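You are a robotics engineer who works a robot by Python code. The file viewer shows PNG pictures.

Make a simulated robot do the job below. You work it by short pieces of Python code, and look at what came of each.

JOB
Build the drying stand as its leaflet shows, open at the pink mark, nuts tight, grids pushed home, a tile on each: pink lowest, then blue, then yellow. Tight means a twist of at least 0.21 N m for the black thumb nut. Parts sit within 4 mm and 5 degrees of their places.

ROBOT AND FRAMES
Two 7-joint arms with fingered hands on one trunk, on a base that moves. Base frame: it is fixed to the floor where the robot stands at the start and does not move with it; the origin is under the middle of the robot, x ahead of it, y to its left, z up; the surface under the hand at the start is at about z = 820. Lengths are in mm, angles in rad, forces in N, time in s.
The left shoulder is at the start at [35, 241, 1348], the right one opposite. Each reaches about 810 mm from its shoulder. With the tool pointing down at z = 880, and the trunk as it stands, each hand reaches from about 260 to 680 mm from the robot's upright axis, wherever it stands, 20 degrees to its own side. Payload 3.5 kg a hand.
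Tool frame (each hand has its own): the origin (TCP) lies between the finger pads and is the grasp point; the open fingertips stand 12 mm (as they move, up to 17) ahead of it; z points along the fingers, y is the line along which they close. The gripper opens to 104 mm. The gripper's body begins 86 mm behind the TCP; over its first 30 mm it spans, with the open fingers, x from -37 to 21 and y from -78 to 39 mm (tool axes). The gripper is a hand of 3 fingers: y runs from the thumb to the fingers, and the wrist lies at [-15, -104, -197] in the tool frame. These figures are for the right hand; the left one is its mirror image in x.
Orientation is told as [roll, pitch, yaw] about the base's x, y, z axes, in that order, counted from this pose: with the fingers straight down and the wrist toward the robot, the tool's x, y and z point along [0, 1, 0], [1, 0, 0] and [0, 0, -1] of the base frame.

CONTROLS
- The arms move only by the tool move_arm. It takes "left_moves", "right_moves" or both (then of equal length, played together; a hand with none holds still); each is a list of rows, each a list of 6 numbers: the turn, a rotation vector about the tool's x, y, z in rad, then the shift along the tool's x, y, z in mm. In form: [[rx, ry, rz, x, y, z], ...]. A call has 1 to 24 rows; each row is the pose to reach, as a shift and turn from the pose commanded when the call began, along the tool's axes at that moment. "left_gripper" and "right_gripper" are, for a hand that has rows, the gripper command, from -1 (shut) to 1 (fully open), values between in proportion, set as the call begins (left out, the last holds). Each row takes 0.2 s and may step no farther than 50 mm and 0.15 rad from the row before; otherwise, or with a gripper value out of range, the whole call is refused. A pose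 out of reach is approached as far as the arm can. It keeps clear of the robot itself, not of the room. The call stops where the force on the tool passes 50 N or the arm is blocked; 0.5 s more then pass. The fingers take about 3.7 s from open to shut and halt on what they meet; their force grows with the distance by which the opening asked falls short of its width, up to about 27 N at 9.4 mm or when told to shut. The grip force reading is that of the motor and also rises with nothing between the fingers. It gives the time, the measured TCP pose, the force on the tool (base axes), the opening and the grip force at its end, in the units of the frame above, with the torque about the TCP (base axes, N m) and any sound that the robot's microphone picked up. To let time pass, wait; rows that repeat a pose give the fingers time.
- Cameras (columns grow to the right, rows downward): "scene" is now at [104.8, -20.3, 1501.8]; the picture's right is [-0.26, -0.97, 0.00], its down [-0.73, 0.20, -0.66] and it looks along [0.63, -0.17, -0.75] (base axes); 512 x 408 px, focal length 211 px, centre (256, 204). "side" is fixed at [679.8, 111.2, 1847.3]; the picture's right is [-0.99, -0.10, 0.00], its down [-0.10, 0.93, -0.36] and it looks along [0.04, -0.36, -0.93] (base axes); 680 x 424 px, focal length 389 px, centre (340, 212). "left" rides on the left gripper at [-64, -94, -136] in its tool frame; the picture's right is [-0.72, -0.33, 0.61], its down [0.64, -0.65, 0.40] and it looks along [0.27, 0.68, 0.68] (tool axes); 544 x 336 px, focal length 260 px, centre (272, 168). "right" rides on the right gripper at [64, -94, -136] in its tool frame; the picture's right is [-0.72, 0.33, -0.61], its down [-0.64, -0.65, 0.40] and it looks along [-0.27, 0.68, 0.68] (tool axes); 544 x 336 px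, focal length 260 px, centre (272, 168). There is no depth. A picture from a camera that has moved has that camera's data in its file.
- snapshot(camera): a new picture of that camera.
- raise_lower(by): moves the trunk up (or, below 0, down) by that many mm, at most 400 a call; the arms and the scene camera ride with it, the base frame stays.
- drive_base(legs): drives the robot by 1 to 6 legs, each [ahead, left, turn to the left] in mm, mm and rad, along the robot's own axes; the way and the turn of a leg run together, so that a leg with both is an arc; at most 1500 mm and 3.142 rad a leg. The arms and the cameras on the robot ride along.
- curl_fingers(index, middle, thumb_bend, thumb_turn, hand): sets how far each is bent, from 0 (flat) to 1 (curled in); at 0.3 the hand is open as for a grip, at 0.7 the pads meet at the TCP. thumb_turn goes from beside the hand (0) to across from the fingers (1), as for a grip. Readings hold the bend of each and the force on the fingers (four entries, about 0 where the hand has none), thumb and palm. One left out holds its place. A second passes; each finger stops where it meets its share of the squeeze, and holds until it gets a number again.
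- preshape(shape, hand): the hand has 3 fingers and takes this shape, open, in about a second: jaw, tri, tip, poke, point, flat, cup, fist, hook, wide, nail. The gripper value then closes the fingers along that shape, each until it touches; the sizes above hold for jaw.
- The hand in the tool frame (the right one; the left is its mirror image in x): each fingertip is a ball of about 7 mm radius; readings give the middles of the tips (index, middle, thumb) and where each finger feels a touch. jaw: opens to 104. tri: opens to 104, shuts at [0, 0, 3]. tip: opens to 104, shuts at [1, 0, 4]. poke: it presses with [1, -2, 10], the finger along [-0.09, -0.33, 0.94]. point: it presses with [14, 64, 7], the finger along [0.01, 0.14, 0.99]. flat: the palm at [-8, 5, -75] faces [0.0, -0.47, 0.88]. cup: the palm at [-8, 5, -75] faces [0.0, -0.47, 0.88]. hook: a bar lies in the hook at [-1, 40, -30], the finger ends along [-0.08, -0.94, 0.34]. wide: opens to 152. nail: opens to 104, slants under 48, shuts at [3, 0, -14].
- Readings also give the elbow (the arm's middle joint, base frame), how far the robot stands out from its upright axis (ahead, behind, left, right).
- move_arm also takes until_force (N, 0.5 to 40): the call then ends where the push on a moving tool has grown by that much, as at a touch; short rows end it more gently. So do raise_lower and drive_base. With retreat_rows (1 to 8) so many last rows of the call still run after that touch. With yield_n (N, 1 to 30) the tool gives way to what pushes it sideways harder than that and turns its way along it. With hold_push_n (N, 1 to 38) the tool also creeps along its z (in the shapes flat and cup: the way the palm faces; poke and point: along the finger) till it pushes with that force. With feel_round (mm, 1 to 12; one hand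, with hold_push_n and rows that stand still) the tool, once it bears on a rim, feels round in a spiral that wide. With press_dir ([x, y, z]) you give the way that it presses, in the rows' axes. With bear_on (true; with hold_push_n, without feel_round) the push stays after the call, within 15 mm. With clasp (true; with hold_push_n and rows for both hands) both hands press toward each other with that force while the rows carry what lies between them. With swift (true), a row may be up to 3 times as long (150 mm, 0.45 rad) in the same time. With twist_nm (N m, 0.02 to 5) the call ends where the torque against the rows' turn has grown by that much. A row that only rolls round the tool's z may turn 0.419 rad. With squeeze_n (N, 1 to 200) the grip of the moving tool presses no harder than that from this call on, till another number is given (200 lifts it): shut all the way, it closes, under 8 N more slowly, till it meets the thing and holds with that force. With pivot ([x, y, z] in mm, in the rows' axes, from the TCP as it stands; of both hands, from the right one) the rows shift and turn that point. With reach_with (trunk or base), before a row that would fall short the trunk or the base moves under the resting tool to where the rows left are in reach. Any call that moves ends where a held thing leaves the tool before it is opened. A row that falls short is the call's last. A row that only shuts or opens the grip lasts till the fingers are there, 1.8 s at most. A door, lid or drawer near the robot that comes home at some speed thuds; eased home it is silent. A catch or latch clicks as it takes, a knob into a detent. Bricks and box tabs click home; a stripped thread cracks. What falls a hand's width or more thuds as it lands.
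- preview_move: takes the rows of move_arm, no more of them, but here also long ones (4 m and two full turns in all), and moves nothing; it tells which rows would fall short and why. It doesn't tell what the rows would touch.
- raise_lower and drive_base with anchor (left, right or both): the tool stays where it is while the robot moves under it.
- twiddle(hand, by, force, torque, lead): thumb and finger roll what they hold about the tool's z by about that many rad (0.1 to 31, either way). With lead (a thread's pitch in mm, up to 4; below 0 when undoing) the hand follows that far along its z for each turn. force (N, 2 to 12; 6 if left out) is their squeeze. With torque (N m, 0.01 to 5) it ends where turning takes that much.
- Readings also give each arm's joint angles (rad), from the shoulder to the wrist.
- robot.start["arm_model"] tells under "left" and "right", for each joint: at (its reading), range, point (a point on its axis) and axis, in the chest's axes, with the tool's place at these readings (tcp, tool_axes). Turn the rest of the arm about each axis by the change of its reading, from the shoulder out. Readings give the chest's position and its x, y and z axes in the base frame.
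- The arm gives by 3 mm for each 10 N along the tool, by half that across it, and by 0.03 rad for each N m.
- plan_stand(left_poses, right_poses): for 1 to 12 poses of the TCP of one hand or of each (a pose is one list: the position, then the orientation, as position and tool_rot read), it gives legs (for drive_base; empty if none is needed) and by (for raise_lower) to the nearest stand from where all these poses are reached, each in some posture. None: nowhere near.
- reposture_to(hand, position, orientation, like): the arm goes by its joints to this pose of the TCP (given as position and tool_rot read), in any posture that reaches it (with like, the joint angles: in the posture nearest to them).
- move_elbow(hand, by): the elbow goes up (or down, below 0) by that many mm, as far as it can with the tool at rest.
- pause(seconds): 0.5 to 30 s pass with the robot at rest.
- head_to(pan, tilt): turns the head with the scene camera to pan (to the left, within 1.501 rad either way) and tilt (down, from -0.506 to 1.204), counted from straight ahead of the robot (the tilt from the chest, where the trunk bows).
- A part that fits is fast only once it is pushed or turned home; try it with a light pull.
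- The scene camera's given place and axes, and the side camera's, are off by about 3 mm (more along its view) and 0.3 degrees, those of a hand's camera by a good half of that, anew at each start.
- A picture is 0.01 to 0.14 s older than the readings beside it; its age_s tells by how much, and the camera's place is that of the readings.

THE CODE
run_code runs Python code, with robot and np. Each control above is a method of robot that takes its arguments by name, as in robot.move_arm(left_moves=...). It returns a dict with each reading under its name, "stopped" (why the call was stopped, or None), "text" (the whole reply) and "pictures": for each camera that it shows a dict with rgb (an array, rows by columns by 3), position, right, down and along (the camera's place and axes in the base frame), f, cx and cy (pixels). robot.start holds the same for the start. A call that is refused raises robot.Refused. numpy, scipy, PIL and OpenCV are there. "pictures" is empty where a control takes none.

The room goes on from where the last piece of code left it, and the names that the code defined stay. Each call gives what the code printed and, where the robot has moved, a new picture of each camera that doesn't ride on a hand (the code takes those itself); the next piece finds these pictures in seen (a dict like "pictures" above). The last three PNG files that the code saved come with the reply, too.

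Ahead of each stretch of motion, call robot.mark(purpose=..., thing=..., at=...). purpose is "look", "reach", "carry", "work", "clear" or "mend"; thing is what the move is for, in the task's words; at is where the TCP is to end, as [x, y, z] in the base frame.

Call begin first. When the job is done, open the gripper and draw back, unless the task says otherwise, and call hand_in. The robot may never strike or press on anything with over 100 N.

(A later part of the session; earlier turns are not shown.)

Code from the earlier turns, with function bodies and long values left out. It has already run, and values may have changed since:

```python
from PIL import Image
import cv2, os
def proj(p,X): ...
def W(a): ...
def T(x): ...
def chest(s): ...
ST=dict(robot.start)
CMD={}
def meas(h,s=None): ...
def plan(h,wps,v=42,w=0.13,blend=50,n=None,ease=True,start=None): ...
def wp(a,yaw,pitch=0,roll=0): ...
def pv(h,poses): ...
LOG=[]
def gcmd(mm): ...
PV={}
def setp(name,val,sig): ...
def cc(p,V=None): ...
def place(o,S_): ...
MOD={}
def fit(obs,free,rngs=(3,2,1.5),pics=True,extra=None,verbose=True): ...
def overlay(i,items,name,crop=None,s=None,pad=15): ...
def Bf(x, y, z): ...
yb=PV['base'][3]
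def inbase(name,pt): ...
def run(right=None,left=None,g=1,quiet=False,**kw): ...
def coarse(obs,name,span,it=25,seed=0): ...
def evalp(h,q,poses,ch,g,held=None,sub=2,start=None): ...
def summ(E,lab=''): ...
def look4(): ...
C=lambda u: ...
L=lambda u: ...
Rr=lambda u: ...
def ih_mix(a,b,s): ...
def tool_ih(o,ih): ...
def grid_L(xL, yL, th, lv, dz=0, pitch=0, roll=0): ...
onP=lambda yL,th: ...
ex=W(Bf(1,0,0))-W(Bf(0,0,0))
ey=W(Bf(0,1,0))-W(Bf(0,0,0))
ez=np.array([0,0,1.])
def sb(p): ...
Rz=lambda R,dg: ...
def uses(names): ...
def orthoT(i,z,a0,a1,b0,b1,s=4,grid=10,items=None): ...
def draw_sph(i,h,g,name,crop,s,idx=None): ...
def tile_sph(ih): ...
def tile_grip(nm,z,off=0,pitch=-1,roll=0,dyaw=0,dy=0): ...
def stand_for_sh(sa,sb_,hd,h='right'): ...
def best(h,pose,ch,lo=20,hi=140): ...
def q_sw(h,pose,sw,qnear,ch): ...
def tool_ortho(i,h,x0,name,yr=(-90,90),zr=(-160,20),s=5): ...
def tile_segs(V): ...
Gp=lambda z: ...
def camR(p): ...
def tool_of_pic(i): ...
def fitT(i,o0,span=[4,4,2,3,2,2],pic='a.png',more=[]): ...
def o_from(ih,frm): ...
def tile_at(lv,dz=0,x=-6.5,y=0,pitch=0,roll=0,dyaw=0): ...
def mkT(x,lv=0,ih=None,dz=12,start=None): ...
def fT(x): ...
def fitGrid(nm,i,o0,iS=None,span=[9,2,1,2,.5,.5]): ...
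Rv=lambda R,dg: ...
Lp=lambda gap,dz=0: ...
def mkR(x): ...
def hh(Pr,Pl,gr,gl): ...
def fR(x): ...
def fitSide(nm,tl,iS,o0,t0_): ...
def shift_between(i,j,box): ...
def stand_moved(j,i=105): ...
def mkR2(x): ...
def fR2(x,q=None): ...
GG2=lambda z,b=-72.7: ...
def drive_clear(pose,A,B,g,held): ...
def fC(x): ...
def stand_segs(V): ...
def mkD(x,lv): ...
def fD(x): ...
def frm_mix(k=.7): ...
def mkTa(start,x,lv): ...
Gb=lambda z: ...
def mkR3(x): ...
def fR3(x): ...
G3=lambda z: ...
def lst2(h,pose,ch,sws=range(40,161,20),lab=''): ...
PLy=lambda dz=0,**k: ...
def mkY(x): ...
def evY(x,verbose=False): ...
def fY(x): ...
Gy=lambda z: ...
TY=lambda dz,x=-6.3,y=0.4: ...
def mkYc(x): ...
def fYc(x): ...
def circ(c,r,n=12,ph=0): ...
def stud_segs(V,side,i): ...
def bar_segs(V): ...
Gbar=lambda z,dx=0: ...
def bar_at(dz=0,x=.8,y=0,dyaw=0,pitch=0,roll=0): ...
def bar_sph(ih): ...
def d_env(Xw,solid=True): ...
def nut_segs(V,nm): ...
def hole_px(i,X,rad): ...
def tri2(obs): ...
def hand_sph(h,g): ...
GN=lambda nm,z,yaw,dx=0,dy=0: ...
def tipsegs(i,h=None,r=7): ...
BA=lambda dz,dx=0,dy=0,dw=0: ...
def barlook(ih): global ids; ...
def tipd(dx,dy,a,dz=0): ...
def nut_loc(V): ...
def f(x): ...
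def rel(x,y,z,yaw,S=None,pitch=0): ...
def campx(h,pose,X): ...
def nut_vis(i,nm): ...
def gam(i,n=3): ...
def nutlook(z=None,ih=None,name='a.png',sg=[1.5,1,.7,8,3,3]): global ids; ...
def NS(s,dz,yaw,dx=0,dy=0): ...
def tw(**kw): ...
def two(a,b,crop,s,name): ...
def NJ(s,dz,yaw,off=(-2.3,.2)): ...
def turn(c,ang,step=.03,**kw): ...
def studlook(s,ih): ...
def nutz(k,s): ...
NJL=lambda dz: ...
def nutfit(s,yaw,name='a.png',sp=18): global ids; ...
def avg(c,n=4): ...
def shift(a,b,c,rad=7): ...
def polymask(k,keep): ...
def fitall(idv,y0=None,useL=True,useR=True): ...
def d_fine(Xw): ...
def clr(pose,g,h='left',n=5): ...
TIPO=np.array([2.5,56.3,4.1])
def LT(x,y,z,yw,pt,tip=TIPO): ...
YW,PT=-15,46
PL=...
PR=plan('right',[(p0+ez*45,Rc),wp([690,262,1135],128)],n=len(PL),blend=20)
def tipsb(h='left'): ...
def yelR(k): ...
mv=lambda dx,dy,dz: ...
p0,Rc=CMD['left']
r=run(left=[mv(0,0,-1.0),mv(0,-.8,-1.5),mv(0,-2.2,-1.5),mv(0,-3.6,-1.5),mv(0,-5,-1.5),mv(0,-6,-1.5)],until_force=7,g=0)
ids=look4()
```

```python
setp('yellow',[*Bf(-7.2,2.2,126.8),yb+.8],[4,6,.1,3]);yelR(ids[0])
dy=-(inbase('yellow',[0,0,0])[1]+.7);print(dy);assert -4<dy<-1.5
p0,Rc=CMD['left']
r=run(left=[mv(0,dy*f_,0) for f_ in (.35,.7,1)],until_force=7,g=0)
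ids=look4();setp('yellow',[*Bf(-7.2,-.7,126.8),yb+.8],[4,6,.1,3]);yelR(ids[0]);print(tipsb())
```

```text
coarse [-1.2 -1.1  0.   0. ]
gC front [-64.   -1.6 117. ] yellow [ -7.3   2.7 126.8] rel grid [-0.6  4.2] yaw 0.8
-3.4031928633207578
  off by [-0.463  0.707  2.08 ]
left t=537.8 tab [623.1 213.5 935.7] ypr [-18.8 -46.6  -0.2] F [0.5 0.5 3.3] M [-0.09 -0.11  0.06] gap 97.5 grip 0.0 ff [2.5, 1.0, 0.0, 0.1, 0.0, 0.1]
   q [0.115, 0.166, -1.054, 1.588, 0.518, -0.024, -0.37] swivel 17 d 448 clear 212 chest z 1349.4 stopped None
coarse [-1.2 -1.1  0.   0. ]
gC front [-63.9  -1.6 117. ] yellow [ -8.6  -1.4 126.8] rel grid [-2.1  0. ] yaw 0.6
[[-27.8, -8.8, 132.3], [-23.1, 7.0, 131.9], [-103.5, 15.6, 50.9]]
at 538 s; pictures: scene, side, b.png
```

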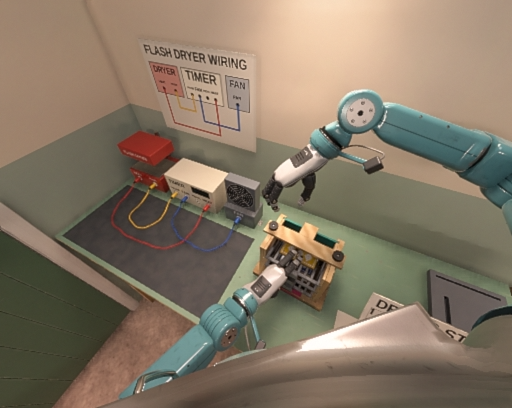

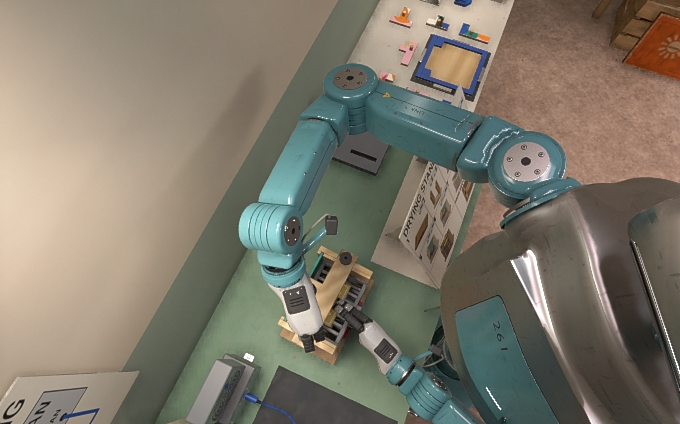

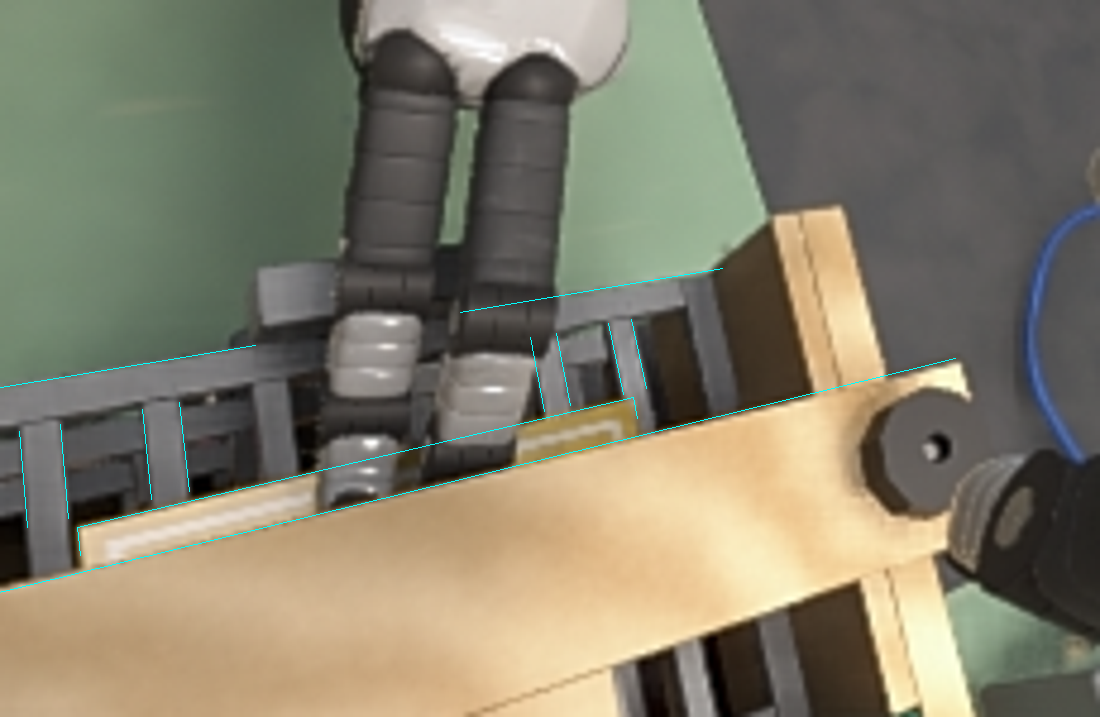

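```python
p0,Rc=CMD['left']
r=run(left=[mv(1.1,.3,0),mv(2.2,.6,0),mv(2.3,.6,1.2),mv(2.2,.6,2.8),mv(1.5,.6,4.5),mv(-1.5,.6,7),mv(-8,1,10)],g=0)
ids=look4();setp('yellow',[*Bf(-7,-1,126.8),yb+.6],[4,6,.1,3]);yelR(ids[0]);print(tipsb())
g_=20;TIPH=np.array([2.5,7+g_/2,4.1]);YH,PH=-14,54
print([ (n,np.round(inbase('g'+n,[-12.6,0,3.6]),1)) for n in 'CBA'])
for z in (121,73,26): print(z,clr(LT(-85,-3,z,YH,PH,TIPH),g_),'\n   ',clr(LT(-94,-3,z,YH,PH,TIPH),g_,n=3))
PL=[LT(-48,0,147,YW,PT),LT(-72,0,151,YW,PT+1),LT(-95,0,150,YW,PT+3)]
PL+=plan('left',[LT(-140,-3,116,YH,PH,TIPH),LT(-130,-3,121,YH,PH,TIPH)],start=PL[-1],n=3)
print([clr(p,99,n=1)[0] for p in PL]);print([np.round(sb(p[0])) for p in PL]);print(sb(LT(-94,-3,121,YH,PH,TIPH)[0]))
```

```text
left t=539.7 tab [615.7 215.3 943.8] ypr [-19.  -46.2  -0.1] F [0.  0.5 0. ] M [ 0.01  0.   -0.03] gap 95.8 grip 0.1 ff [0.1, 0.0, 0.1, 0.0, 0.0, 0.0]
   q [0.084, 0.182, -1.03, 1.653, 0.504, -0.072, -0.375] swivel 15 d 436 clear 217 chest z 1349.4 stopped None
coarse [-1.2 -1.1  0.   0. ]
gC front [-64.   -1.5 117. ] yellow [ -7.2  -2.  126.8] rel grid [-0.6 -0.7] yaw 0.3
[[-35.0, -8.2, 140.7], [-30.3, 8.0, 139.7], [-111.2, 17.1, 59.2]]
[('C', array([-76.6,  -1.6, 120.6])), ('B', array([-78.2,   0.2,  73. ])), ('A', array([-76.5,  -0.7,  24. ]))]
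121 [(-0.6, 'hC', 1), (12.4, 'gC', 1), (23.0, 'hB', 2), (40.3, 'gB', 2), (43.5, 'tile', 1)] 
    [(8.4, 'hC', 1), (21.3, 'gC', 1), (31.5, 'hB', 2)]
73 [(-2.1, 'hB', 1), (6.5, 'hC', 6), (10.8, 'gB', 1), (17.8, 'gC', 4), (25.0, 'hA', 2)] 
    [(6.9, 'hB', 1), (15.1, 'hC', 4), (19.7, 'gB', 1)]
26 [(-0.4, 'hA', 1), (4.9, 'hB', 6), (13.0, 'gA', 1), (13.1, 'table', 2), (16.2, 'gB', 4)] 
    [(8.6, 'hA', 1), (13.1, 'table', 2), (13.6, 'hB', 4)]
[(14.9, 'hC', 0), (14.0, 'hC', 0), (18.7, 'hC', 1), (23.9, 'hC', 1), (33.0, 'hC', 1), (29.8, 'hC', 1)]
[array([-89.,   8., 109.]), array([-113.,    8.,  113.]), array([-134.,    8.,  110.]), array([-141.,    4.,  108.]), array([-149.,   -2.,  107.]), array([-144.,   -2.,  110.])]
[-107.519   -2.206  109.657]
at 540 s; pictures: scene, side, b.png
```

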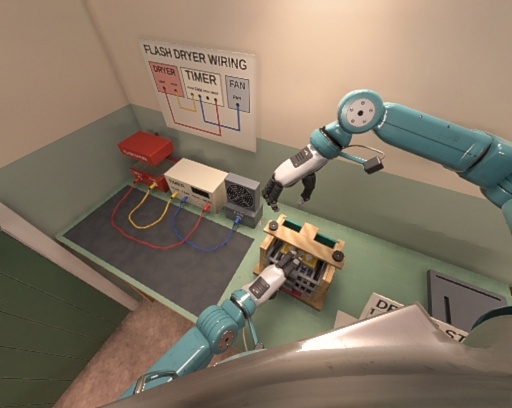

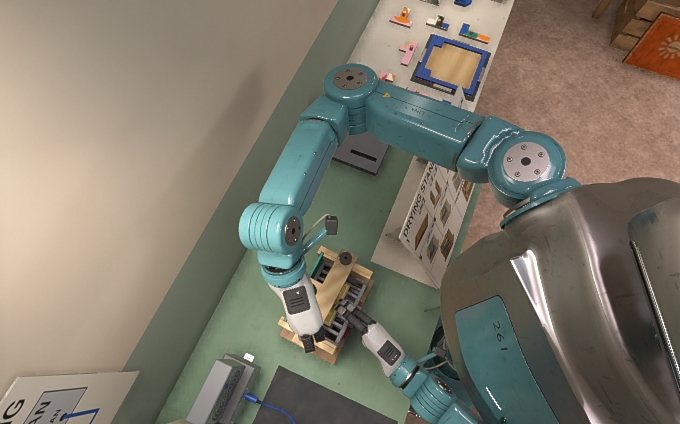

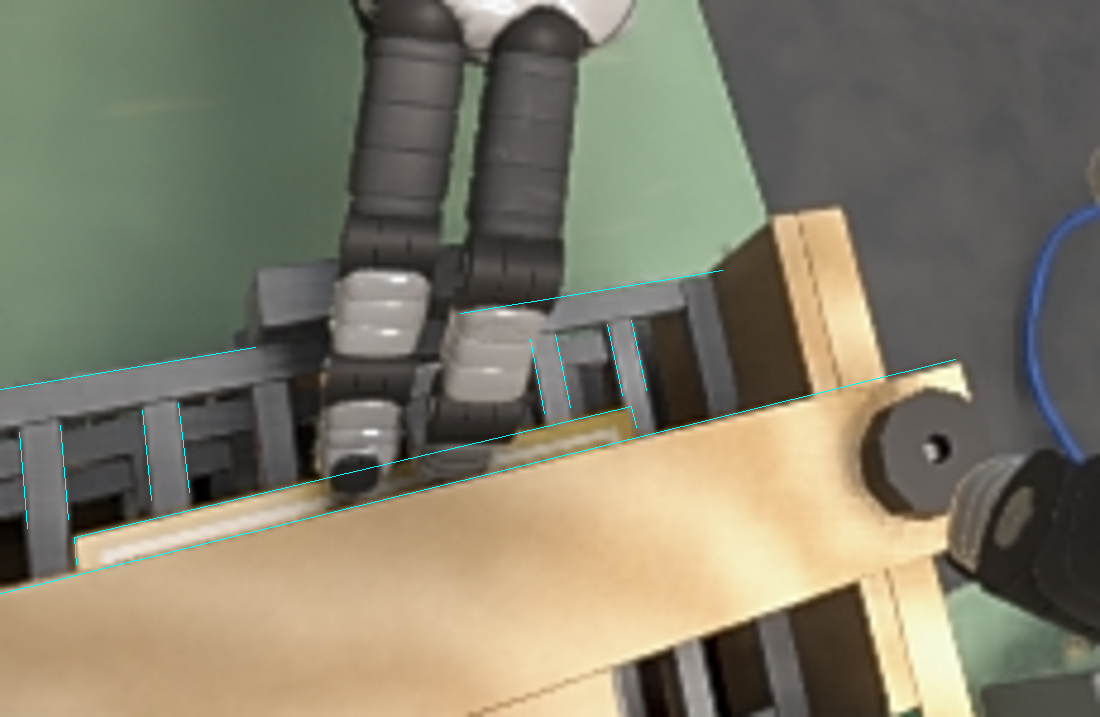

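```python
HP=lambda x,z,y=-8.5:LT(x,y,z,YH,PH,TIPH)
robot.mark(purpose='work',thing='grids',at=[round(float(x)) for x in HP(-84,121)[0]])
PL=[LT(-48,0,147,YW,PT),LT(-72,-1,151,YW,PT+1),LT(-95,-3,150,YW,PT+3)]
P2=plan('left',[HP(-95,121)],start=PL[-1],n=14)
gs=np.clip(96-28*(np.arange(1,15)*.2-.3),20,96);print([clr(p,g,n=1)[0] for p,g in zip(P2,gs)])
gs2=np.clip(96-20*(np.arange(1,15)*.2-.3),20,96);print(min(clr(p,g,n=1)[0] for p,g in zip(P2,gs2)))
summ(evalp('left',np.array(ST['left_joint angles']),PL+P2+[HP(-95,z) for z in (100,73,50,26)],chest(ST),20))
assert min(clr(p,g,n=1)[0][0] for p,g in zip(P2,gs))>5
r=run(left=PL,quiet=True);r=run(left=P2,left_gripper=gcmd(20));print(tipsb(),r['left_fingertips'])
def push(z,x1=-79.5):
    p0,Rc=CMD['left'];x0=sb(p0+Rc@TIPH)[0]
    xs=[x for x in (-91,-88.5,-86.8,-85.4,-84.2,-83,-81.8,-80.6,-79.5) if x>x0 and x<=x1]
    r=run(left=[(p0+ex*(x-x0),Rc) for x in xs],until_force=2.0,g=0);print(tipsb(),r.get('left_touch'));return r
r=push(121)
ids=look4();yelR(ids[0])
overlay(ids[1],[(g,[0,1,5,8,9]) for g in ('gA','gB','gC')]+[tipsegs(ids[1])],'a.png',crop=(170,50,500,336))
```

```text
[(17.9, 'hC', 1), (16.7, 'hC', 1), (15.3, 'hC', 1), (13.9, 'hC', 1), (12.5, 'hC', 1), (11.3, 'hC', 1), (10.1, 'hC', 1), (9.1, 'hC', 1), (8.2, 'hC', 1), (7.6, 'hC', 1), (7.3, 'hC', 1), (7.0, 'hC', 1), (6.8, 'hC', 1), (7.7, 'hC', 1)]
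(2.0, 'hC', 1)
 n=21 sw 14..24 dmax 515 leaf 196 env -7 margin 0.57 q6max 0.55 sing2 1.23 maxdq 0.15 [ 0.15  0.17 -1.27  1.17  0.46  0.55 -0.24]
  off by [-1.304  1.871  1.125]
left t=543.8 tab [580.4 202.6 949.8] ypr [-18.  -54.    0.1] F [ 0.1 -0.2  0.4] M [-0.03 -0.03  0.  ] gap 19.3 grip 0.1 ff [0.1, 0.0, 0.0, 0.0, 0.0, 0.1]
   q [0.016, 0.262, -1.096, 1.669, 0.471, 0.175, -0.372] swivel 14 d 432 clear 216 chest z 1349.4 stopped None
[[-96.7, -16.2, 120.1], [-91.4, 0.1, 119.8], [-115.9, -5.2, 92.2]] [[-5.9, 17.0, 3.9], [11.2, 17.5, 5.1], [0.2, -18.1, 3.1]]
  extra {'stopped in row 5 (left hand)': "the force on the tool changed by as much as was asked; the commanded pose now lies on the row's line, as far along as the tool got"}
left t=545.3 tab [587.6 202.  950. ] ypr [-18.  -53.9   0.1] F [-0.3 -0.1  0.3] M [-0.02 -0.01  0.03] gap 19.6 grip 0.1 ff [0.1, 0.6, 0.0, 0.1, 0.0, 0.0]
   q [0.031, 0.243, -1.096, 1.651, 0.473, 0.168, -0.368] swivel 14 d 436 clear 213 chest z 1349.4 stopped stopped in row 5 (left hand): the force on the tool changed by as much as was asked; the commanded pose now lies on the row's line, as far along as the tool got
[[-89.5, -16.2, 120.3], [-86.5, 1.0, 120.1], [-108.8, -5.2, 92.4]] [None, [15.8, 21.5, 8.5], None]
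coarse [-1.2 -1.1  0.   0. ]
gC front [-62.6  -1.6 117. ] yellow [ -5.9  -2.2 126.8] rel grid [-0.7 -0.7] yaw 0.3
at 545 s; pictures: scene, side, b.png, a.png
```

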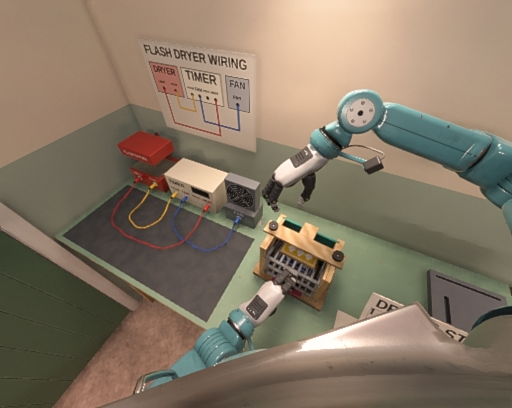

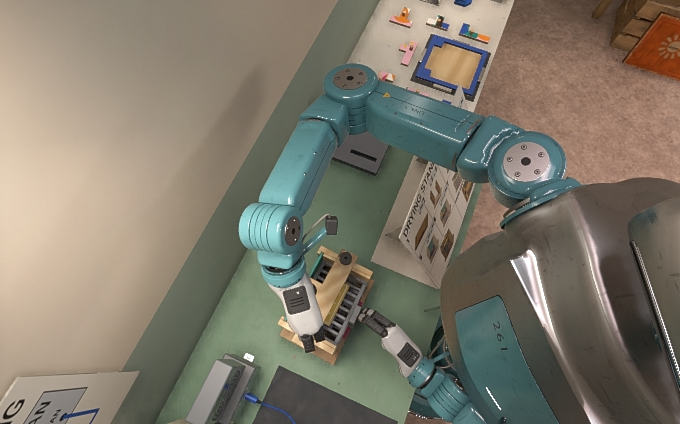

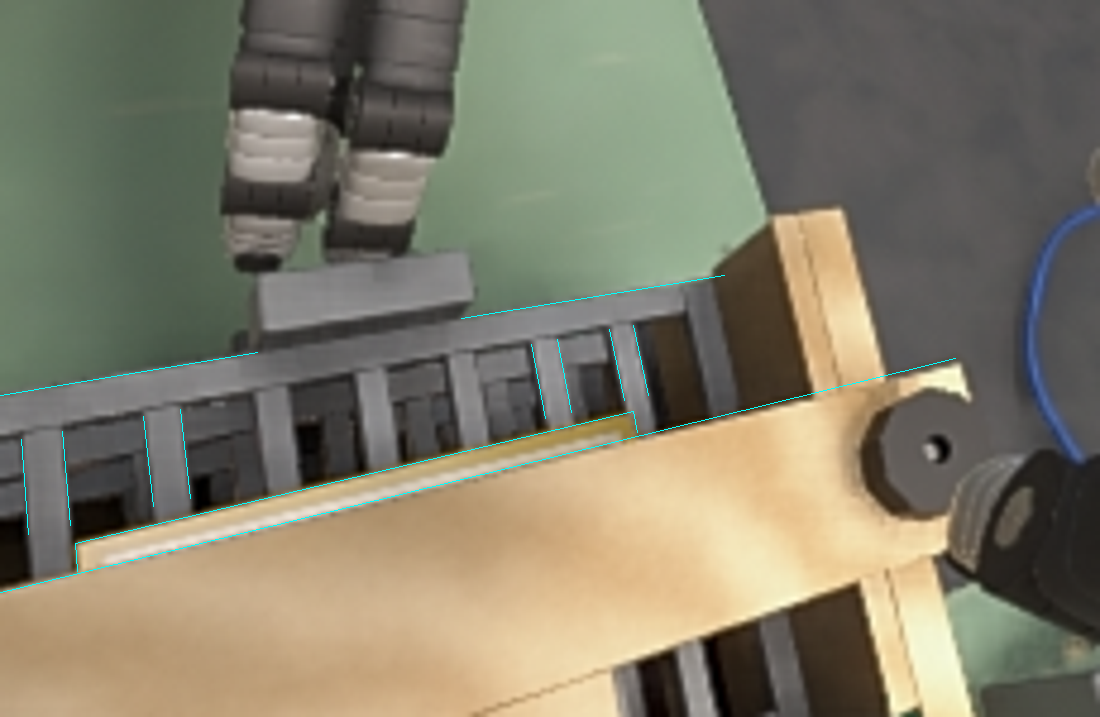

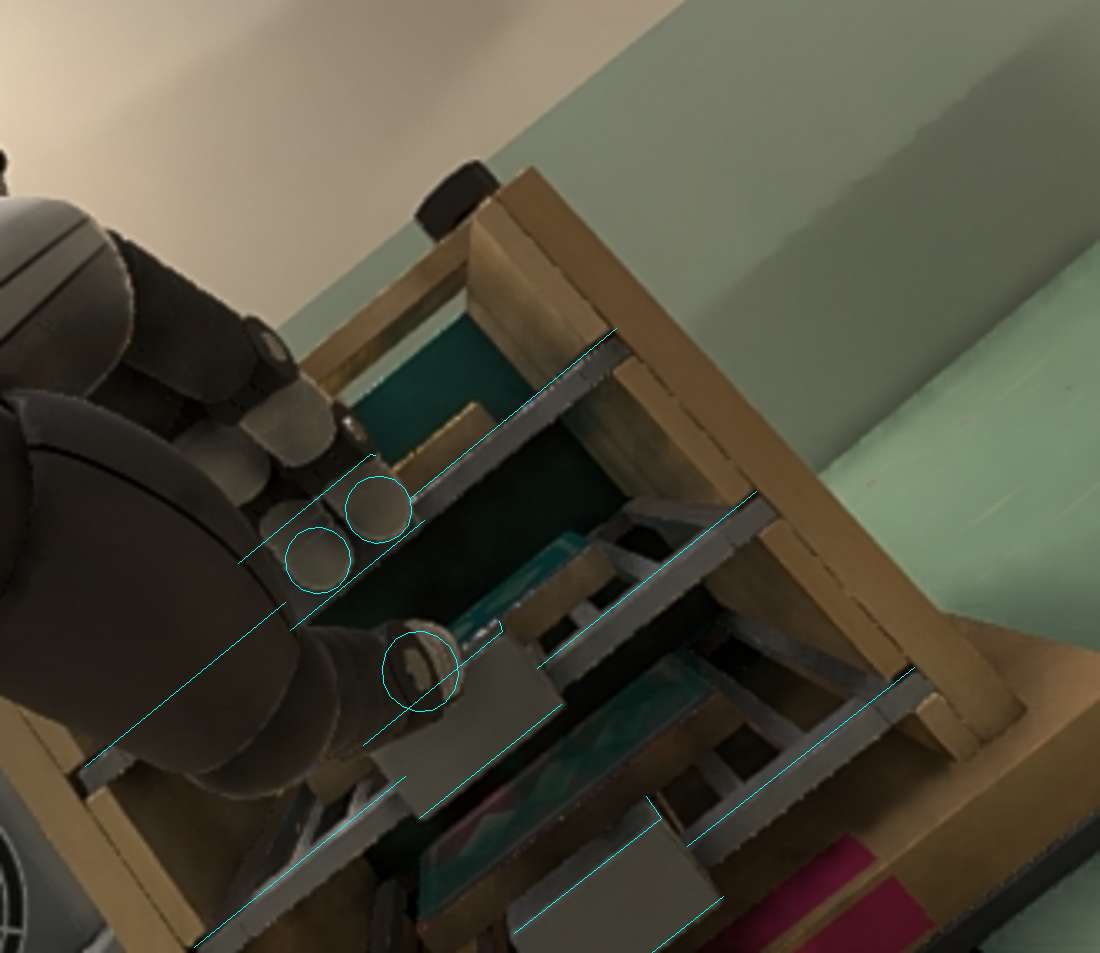

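```python
p0,Rc=CMD['left']
robot.mark(purpose='work',thing='grids',at=[round(float(x)) for x in HP(-84,73)[0]])
P=[(p0-ex*6,Rc),HP(-99,114),HP(-100,98),HP(-100,83),HP(-98.5,75.5),HP(-97,73.5)]
print([clr(p,20,n=1)[0] for p in P])
r=run(left=P);print(tipsb())
r=push(73)
ids=look4();yelR(ids[0])
overlay(ids[1],[(g,[0,1,5,8,9]) for g in ('gA','gB','gC')]+[tipsegs(ids[1])],'a.png',crop=(170,30,500,336))
P=[HP(-99,66),HP(-100,50),HP(-100,36),HP(-98,28.5),HP(-96,26.5)];pv('left',P)
S_=hand_sph('left',20);G=P[-1];print([(k,np.round(T(G[0]+G[1]@s[:3])-[0,0,820+s[3]]).tolist()) for k,s in enumerate(S_) if (G[0]+G[1]@s[:3])[2]-s[3]<860])
```

```text
[(9.2, 'hC', 1), (14.9, 'hC', 1), (15.7, 'hC', 4), (12.9, 'hB', 1), (11.4, 'hB', 1), (9.9, 'hB', 1)]
left t=546.7 tab [577.9 202.2 903.1] ypr [-18. -54.  -0.] F [ 0.1 -1.1 -1. ] M [ 0.01 -0.02 -0.01] gap 19.7 grip 0.1 ff [0.0, 0.0, 0.0, 0.0, 0.0, 0.0]
   q [0.077, 0.239, -1.178, 1.457, 0.456, 0.354, -0.309] swivel 19 d 471 clear 206 chest z 1349.4 stopped None
[[-99.1, -16.8, 73.3], [-95.3, 0.1, 72.8], [-118.4, -5.8, 45.4]]
  extra {'stopped in row 5 (left hand)': "the force on the tool changed by as much as was asked; the commanded pose now lies on the row's line, as far along as the tool got"}
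left t=548.3 tab [587.5 201.6 903.3] ypr [-18.  -53.9   0.1] F [-1.7 -0.1 -1.2] M [-0.03  0.01  0.01] gap 19.6 grip 0.2 ff [0.1, 1.4, 0.0, 0.0, 0.0, 0.1]
   q [0.096, 0.213, -1.178, 1.428, 0.456, 0.349, -0.302] swivel 19 d 476 clear 201 chest z 1349.4 stopped stopped in row 5 (left hand): the force on the tool changed by as much as was asked; the commanded pose now lies on the row's line, as far along as the tool got
[[-89.6, -16.7, 73.5], [-85.2, -0.1, 72.6], [-108.8, -5.7, 45.6]] [None, [14.8, 21.5, 7.9], None]
coarse [-1.2 -1.1  0.   0. ]
gC front [-62.5  -1.7 117. ] yellow [ -5.9  -3.  126.8] rel grid [-0.8 -1.4] yaw 0.4
5 rows: every row is in reach
[(2, [572.0, 205.0, 14.0]), (12, [553.0, 211.0, 14.0]), (13, [521.0, 221.0, 21.0]), (14, [494.0, 230.0, 36.0]), (15, [426.0, 268.0, 32.0]), (16, [374.0, 286.0, 18.0]), (17, [393.0, 194.0, 22.0])]
at 548 s; pictures: scene, side, b.png, a.png
```

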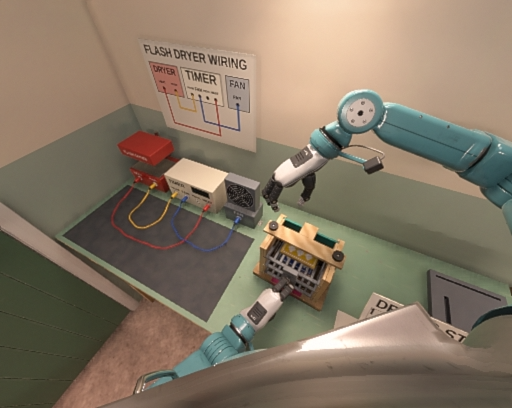

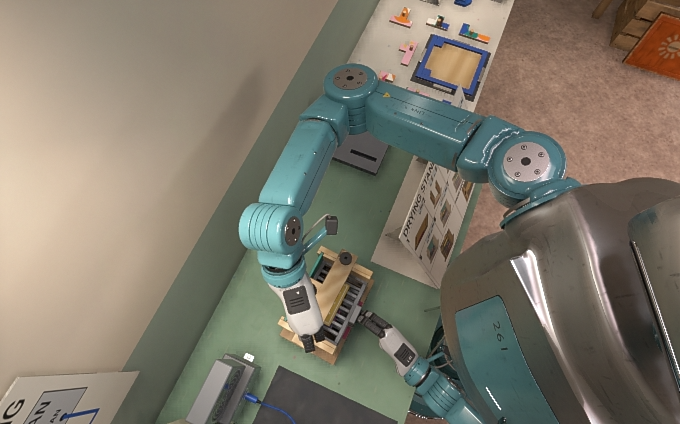

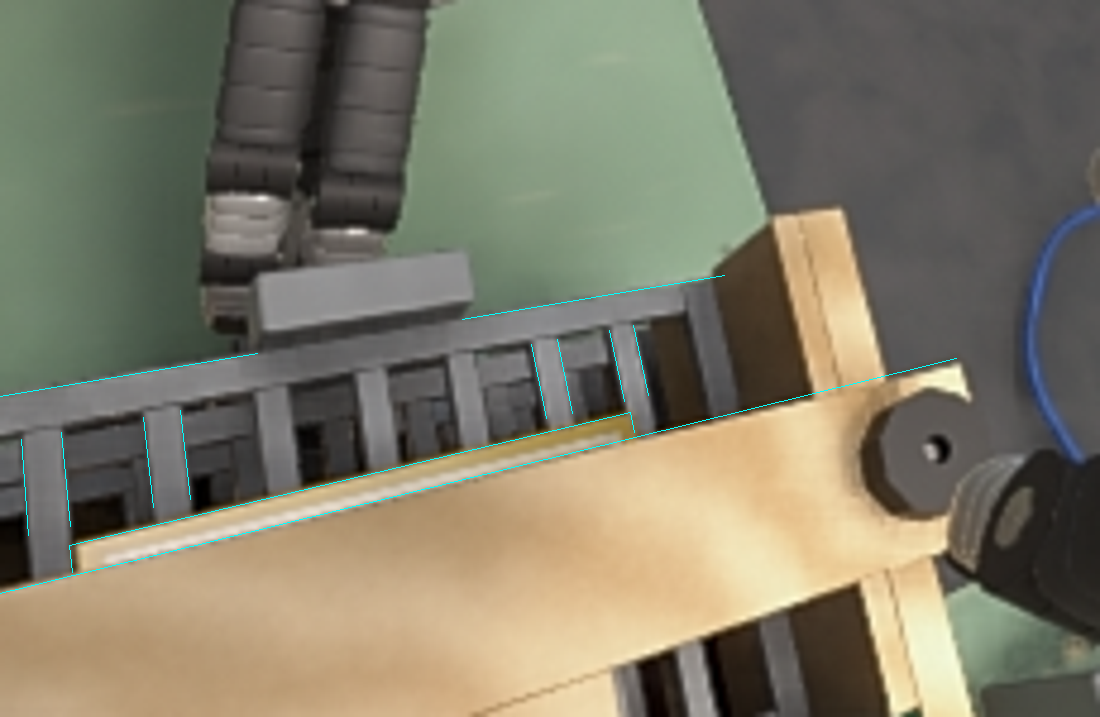

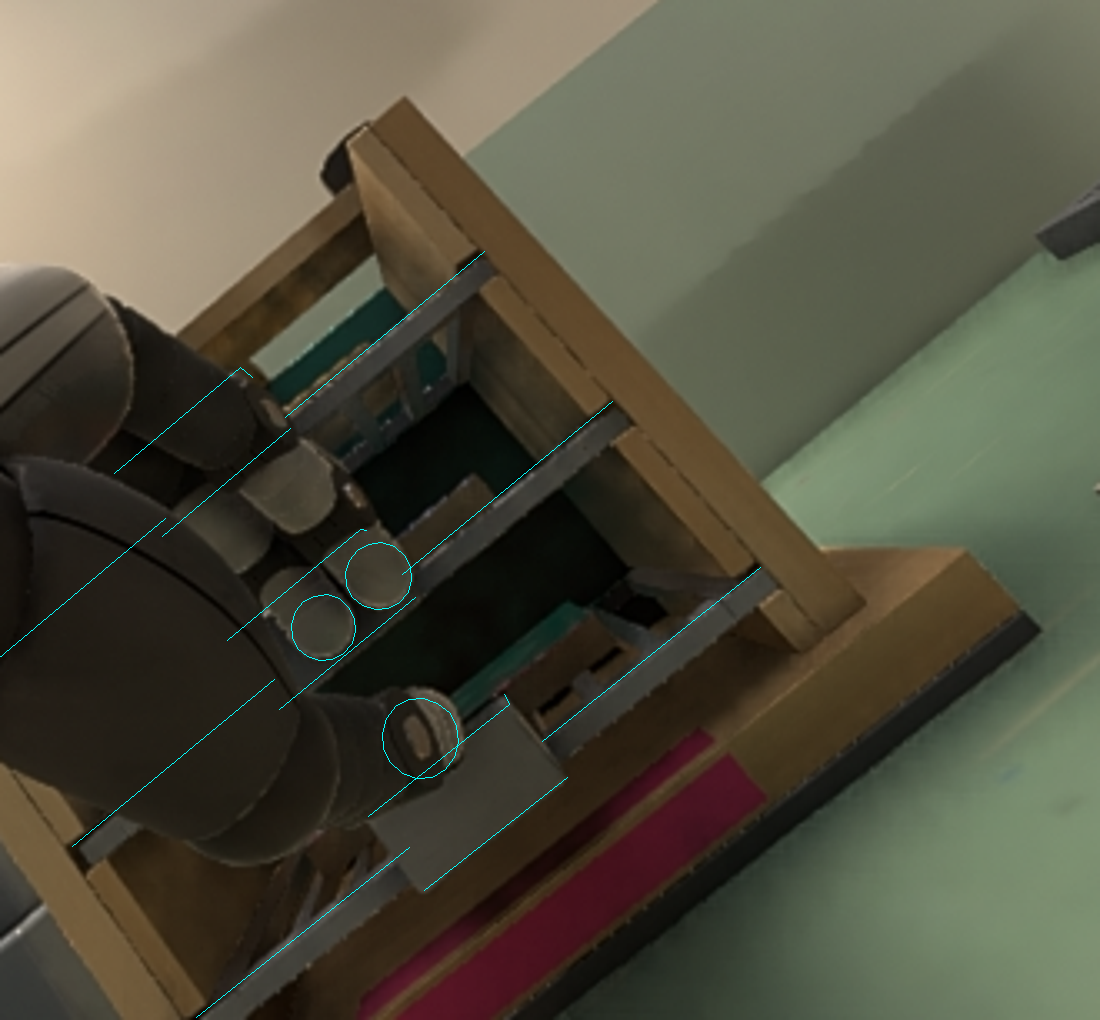

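```python
p0,Rc=CMD['left']
robot.mark(purpose='work',thing='grids',at=[round(float(x)) for x in HP(-84,26)[0]])
P=[(p0-ex*6,Rc),HP(-99,66),HP(-100,50),HP(-100,36),HP(-98,28.5),HP(-96,26.5)]
r=run(left=P);print(tipsb())
r=push(26)
ids=look4()
setp('yellow',[*Bf(-5.9,-1.5,126.8),yb+.4],[4,6,.1,3])
ob=fitall(ids,useL=False)
overlay(ids[1],[(g,[0,1,5,8,9]) for g in ('gA','gB','gC')]+[tipsegs(ids[1])],'a.png',crop=(150,20,480,336))
overlay(ids[3],[(m,k) for i_,m,k in ob if i_==ids[3]],'b.png',crop=(305,255,385,365))
overlay(ids[0],['yf','gf',('gC',[0,1]),('bf',[0]),('sLf',[1,2])],'c.png',crop=(30,160,230,290))
```

```text
left t=549.9 tab [580.4 202.5 856.1] ypr [-18.2 -53.9   0.2] F [-0.6  0.  -0.7] M [ 0.01 -0.02  0.05] gap 19.6 grip 0.0 ff [0.0, 0.1, 0.0, 0.0, 0.1, 0.0]
   q [0.14, 0.162, -1.25, 1.176, 0.426, 0.543, -0.229] swivel 23 d 515 clear 196 chest z 1349.4 stopped None
[[-96.7, -16.3, 26.3], [-92.5, -0.3, 26.9], [-115.9, -5.3, -1.5]]
  extra {'stopped in row 4 (left hand)': "the force on the tool changed by as much as was asked; the commanded pose now lies on the row's line, as far along as the tool got"}
left t=551.2 tab [588.2 202.  857.8] ypr [-18.  -53.9   0.2] F [-1.2  0.1  0.4] M [ 0.02 -0.02  0.01] gap 19.9 grip 0.1 ff [0.0, 0.4, 0.1, 0.0, 0.1, 0.0]
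   q [0.15, 0.147, -1.246, 1.164, 0.426, 0.536, -0.225] swivel 23 d 516 clear 194 chest z 1349.4 stopped stopped in row 4 (left hand): the force on the tool changed by as much as was asked; the commanded pose now lies on the row's line, as far along as the tool got
[[-88.9, -16.2, 28.0], [-84.9, 0.4, 27.6], [-108.2, -5.2, 0.1]] [None, [15.6, 22.0, 8.0], None]
gA [-63.8  -0.5  20.4] yaw 0.8
gB [-65.6   0.2  69.4] yaw -0.1
gC [-63.6  -0.4 117. ] yaw 0.2
pink [-7.3 -0.7 30.7] yaw 1.2
blue [-7.4 -0.7 78.8] yaw 1.0
yellow [ -6.4  -1.6 126.8] yaw 0.2
at 551 s; pictures: scene, side, a.png, b.png, c.png
```

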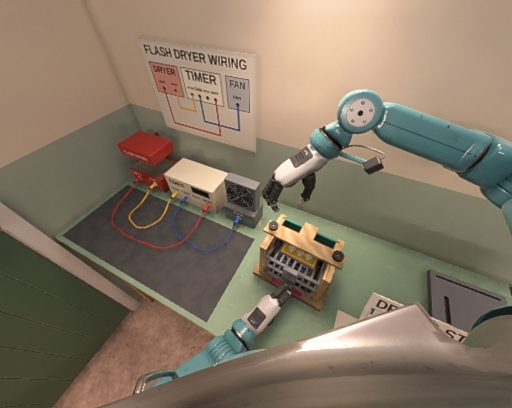

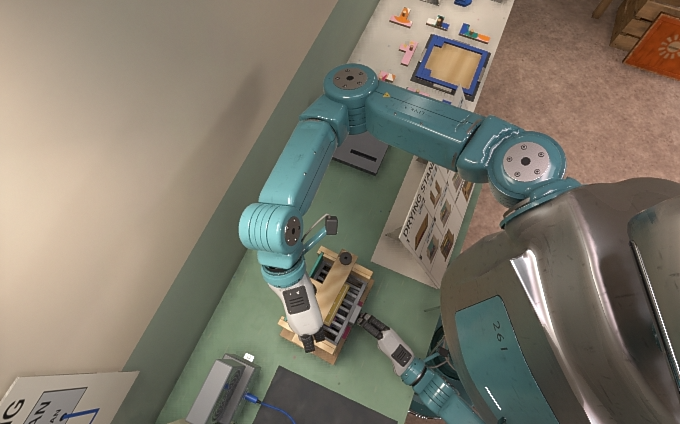

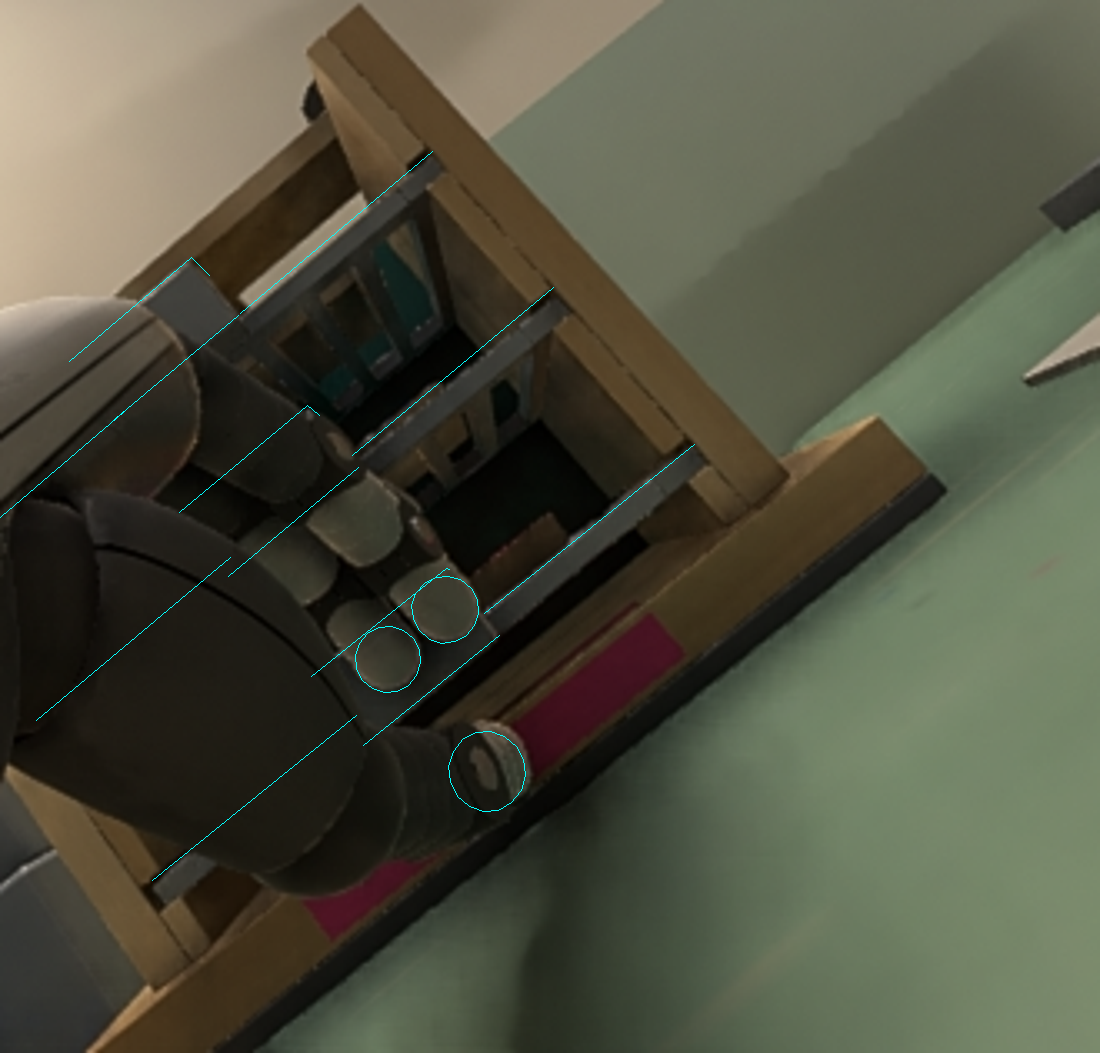

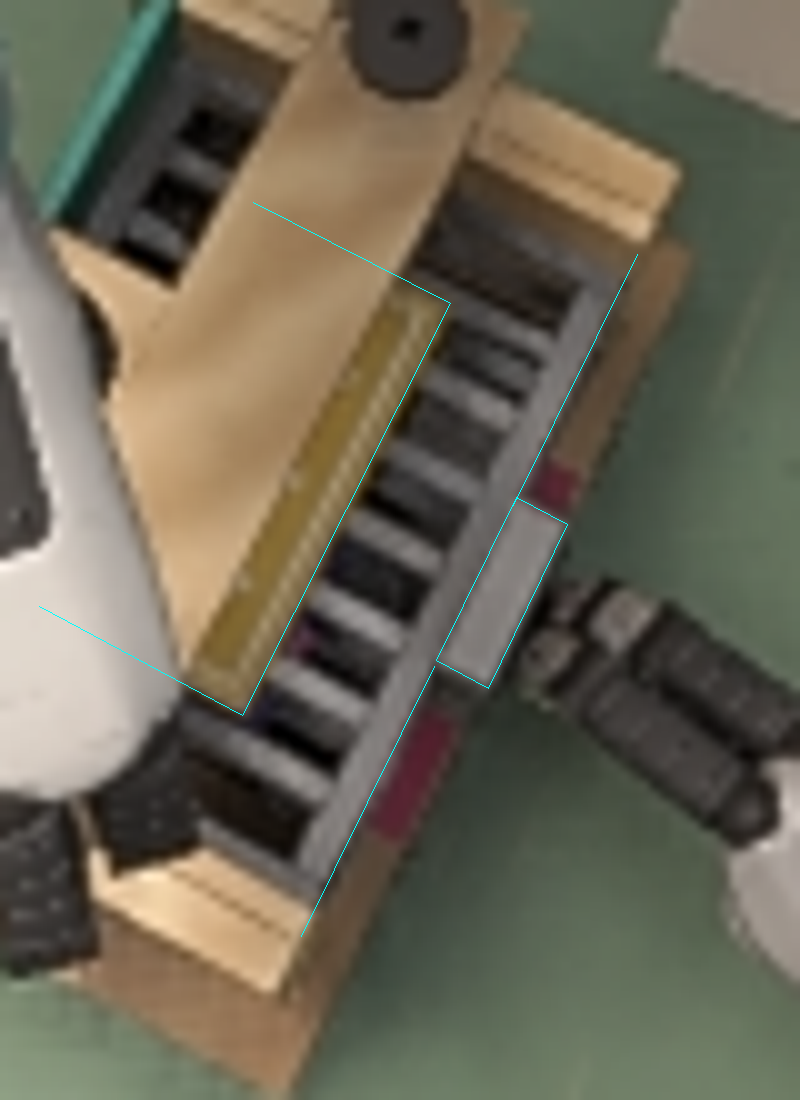

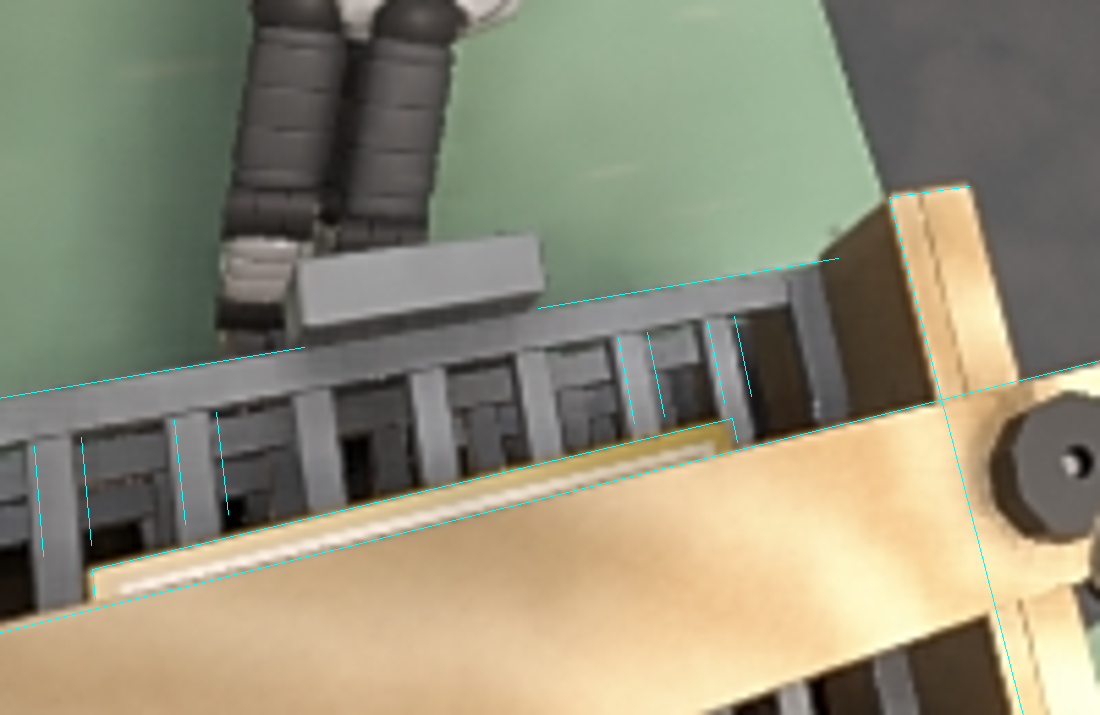

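```python
p0,Rc=CMD['left'];PK=rel(320,95,975,-66,pitch=-22)
PL=[(p0-ex*7+ez*1,Rc)]+plan('left',[(p0-ex*45+ez*20,Rc),PK],v=32,w=.11,blend=25,start=(p0-ex*7+ez*1,Rc))
gs=np.clip(20+30*(np.arange(1,len(PL)+1)*.2),20,104);print([clr(p,g,n=1)[0] for p,g in zip(PL,gs)])
summ(evalp('left',np.array(ST['left_joint angles']),PL,chest(ST),60));pv('left',PL)
PR=plan('right',[wp([680,215,1200],135)],n=len(PL));E=evalp('right',np.array(ST['right_joint angles']),PR,chest(ST),104);summ(E);pv('right',PR)
print(campx('left',PK,W(Bf(0,90,185))),campx('left',PK,W(Bf(0,-90,185))),campx('left',PK,W(Bf(-75,115,0))),campx('left',PK,W(Bf(-75,-115,0))))
assert min(clr(p,g,n=1)[0][0] for p,g in zip(PL,gs))>4 and E['mg'].min()>.2
robot.mark(purpose='clear',thing='drying stand',at=[round(float(x)) for x in PK[0]])
r=run(right=PR,left=PL,left_gripper=1,right_gripper=1)
ids=look4();idsF=ids
Image.fromarray(LOG[ids[1]]['rgb']).crop((180,0,440,230)).resize((1170,1035),Image.BICUBIC).save('a.png')
Image.fromarray(LOG[ids[2]]['rgb']).crop((235,200,365,320)).resize((1040,960),Image.BICUBIC).save('b.png')
Image.fromarray(LOG[ids[0]]['rgb']).resize((1088,672),Image.BICUBIC).save('c.png')
```

```text
[(6.7, 'hA', 1), (18.0, 'hB', 4), (29.6, 'table', 2), (40.3, 'table', 2), (50.6, 'table', 2), (61.4, 'table', 2), (72.5, 'table', 2), (84.0, 'table', 2), (96.0, 'table', 2), (108.4, 'table', 2), (121.3, 'table', 2), (125.1, 'table', 2)]
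 n=12 sw 23..81 dmax 512 leaf 196 env -6 margin 0.35 q6max 0.53 sing2 0.53 maxdq 0.16 [ 0.5   1.04 -1.19  2.16  0.94 -0.34 -0.17]
12 rows: every row is in reach
 n=12 sw 75..73 dmax 362 leaf 178 env 101 margin 0.45 q6max -1.24 sing2 0.47 maxdq 0.02 [ 1.28  1.1  -1.    2.07  1.98 -1.38 -0.68]
12 rows: every row is in reach
[247.  82. 407.] [325.  -5. 482.] [339. 183. 396.] [435.  68. 492.]
  off by [-2.893 -0.55   0.338]
right t=554.0 tab [ 679.5  214.8 1200.5] ypr [134.8   0.1   0. ] F [0.2 0.3 0. ] M [ 0.01  0.01 -0.02] gap 95.8 grip 0.0 ff [0.1, 0.0, 0.1, 0.1, 0.0, 0.0]
   q [1.272, 1.096, -0.983, 2.072, 1.976, -1.386, -0.672] swivel 73 d 346 clear 193 chest z 1349.4 stopped None
left t=554.0 tab [458.6 416.1 975.3] ypr [-24.5 -21.9  -0.1] F [-0.1  0.5 -0.7] M [0.   0.02 0.01] gap 101.7 grip 0.1 ff [0.0, 0.0, 0.0, 0.1, 0.1, 0.1]
   q [0.494, 1.047, -1.187, 2.171, 0.927, -0.337, -0.15] swivel 82 d 322 clear 465 chest z 1349.4 stopped None
at 554 s; pictures: scene, side, a.png, b.png, c.png
```

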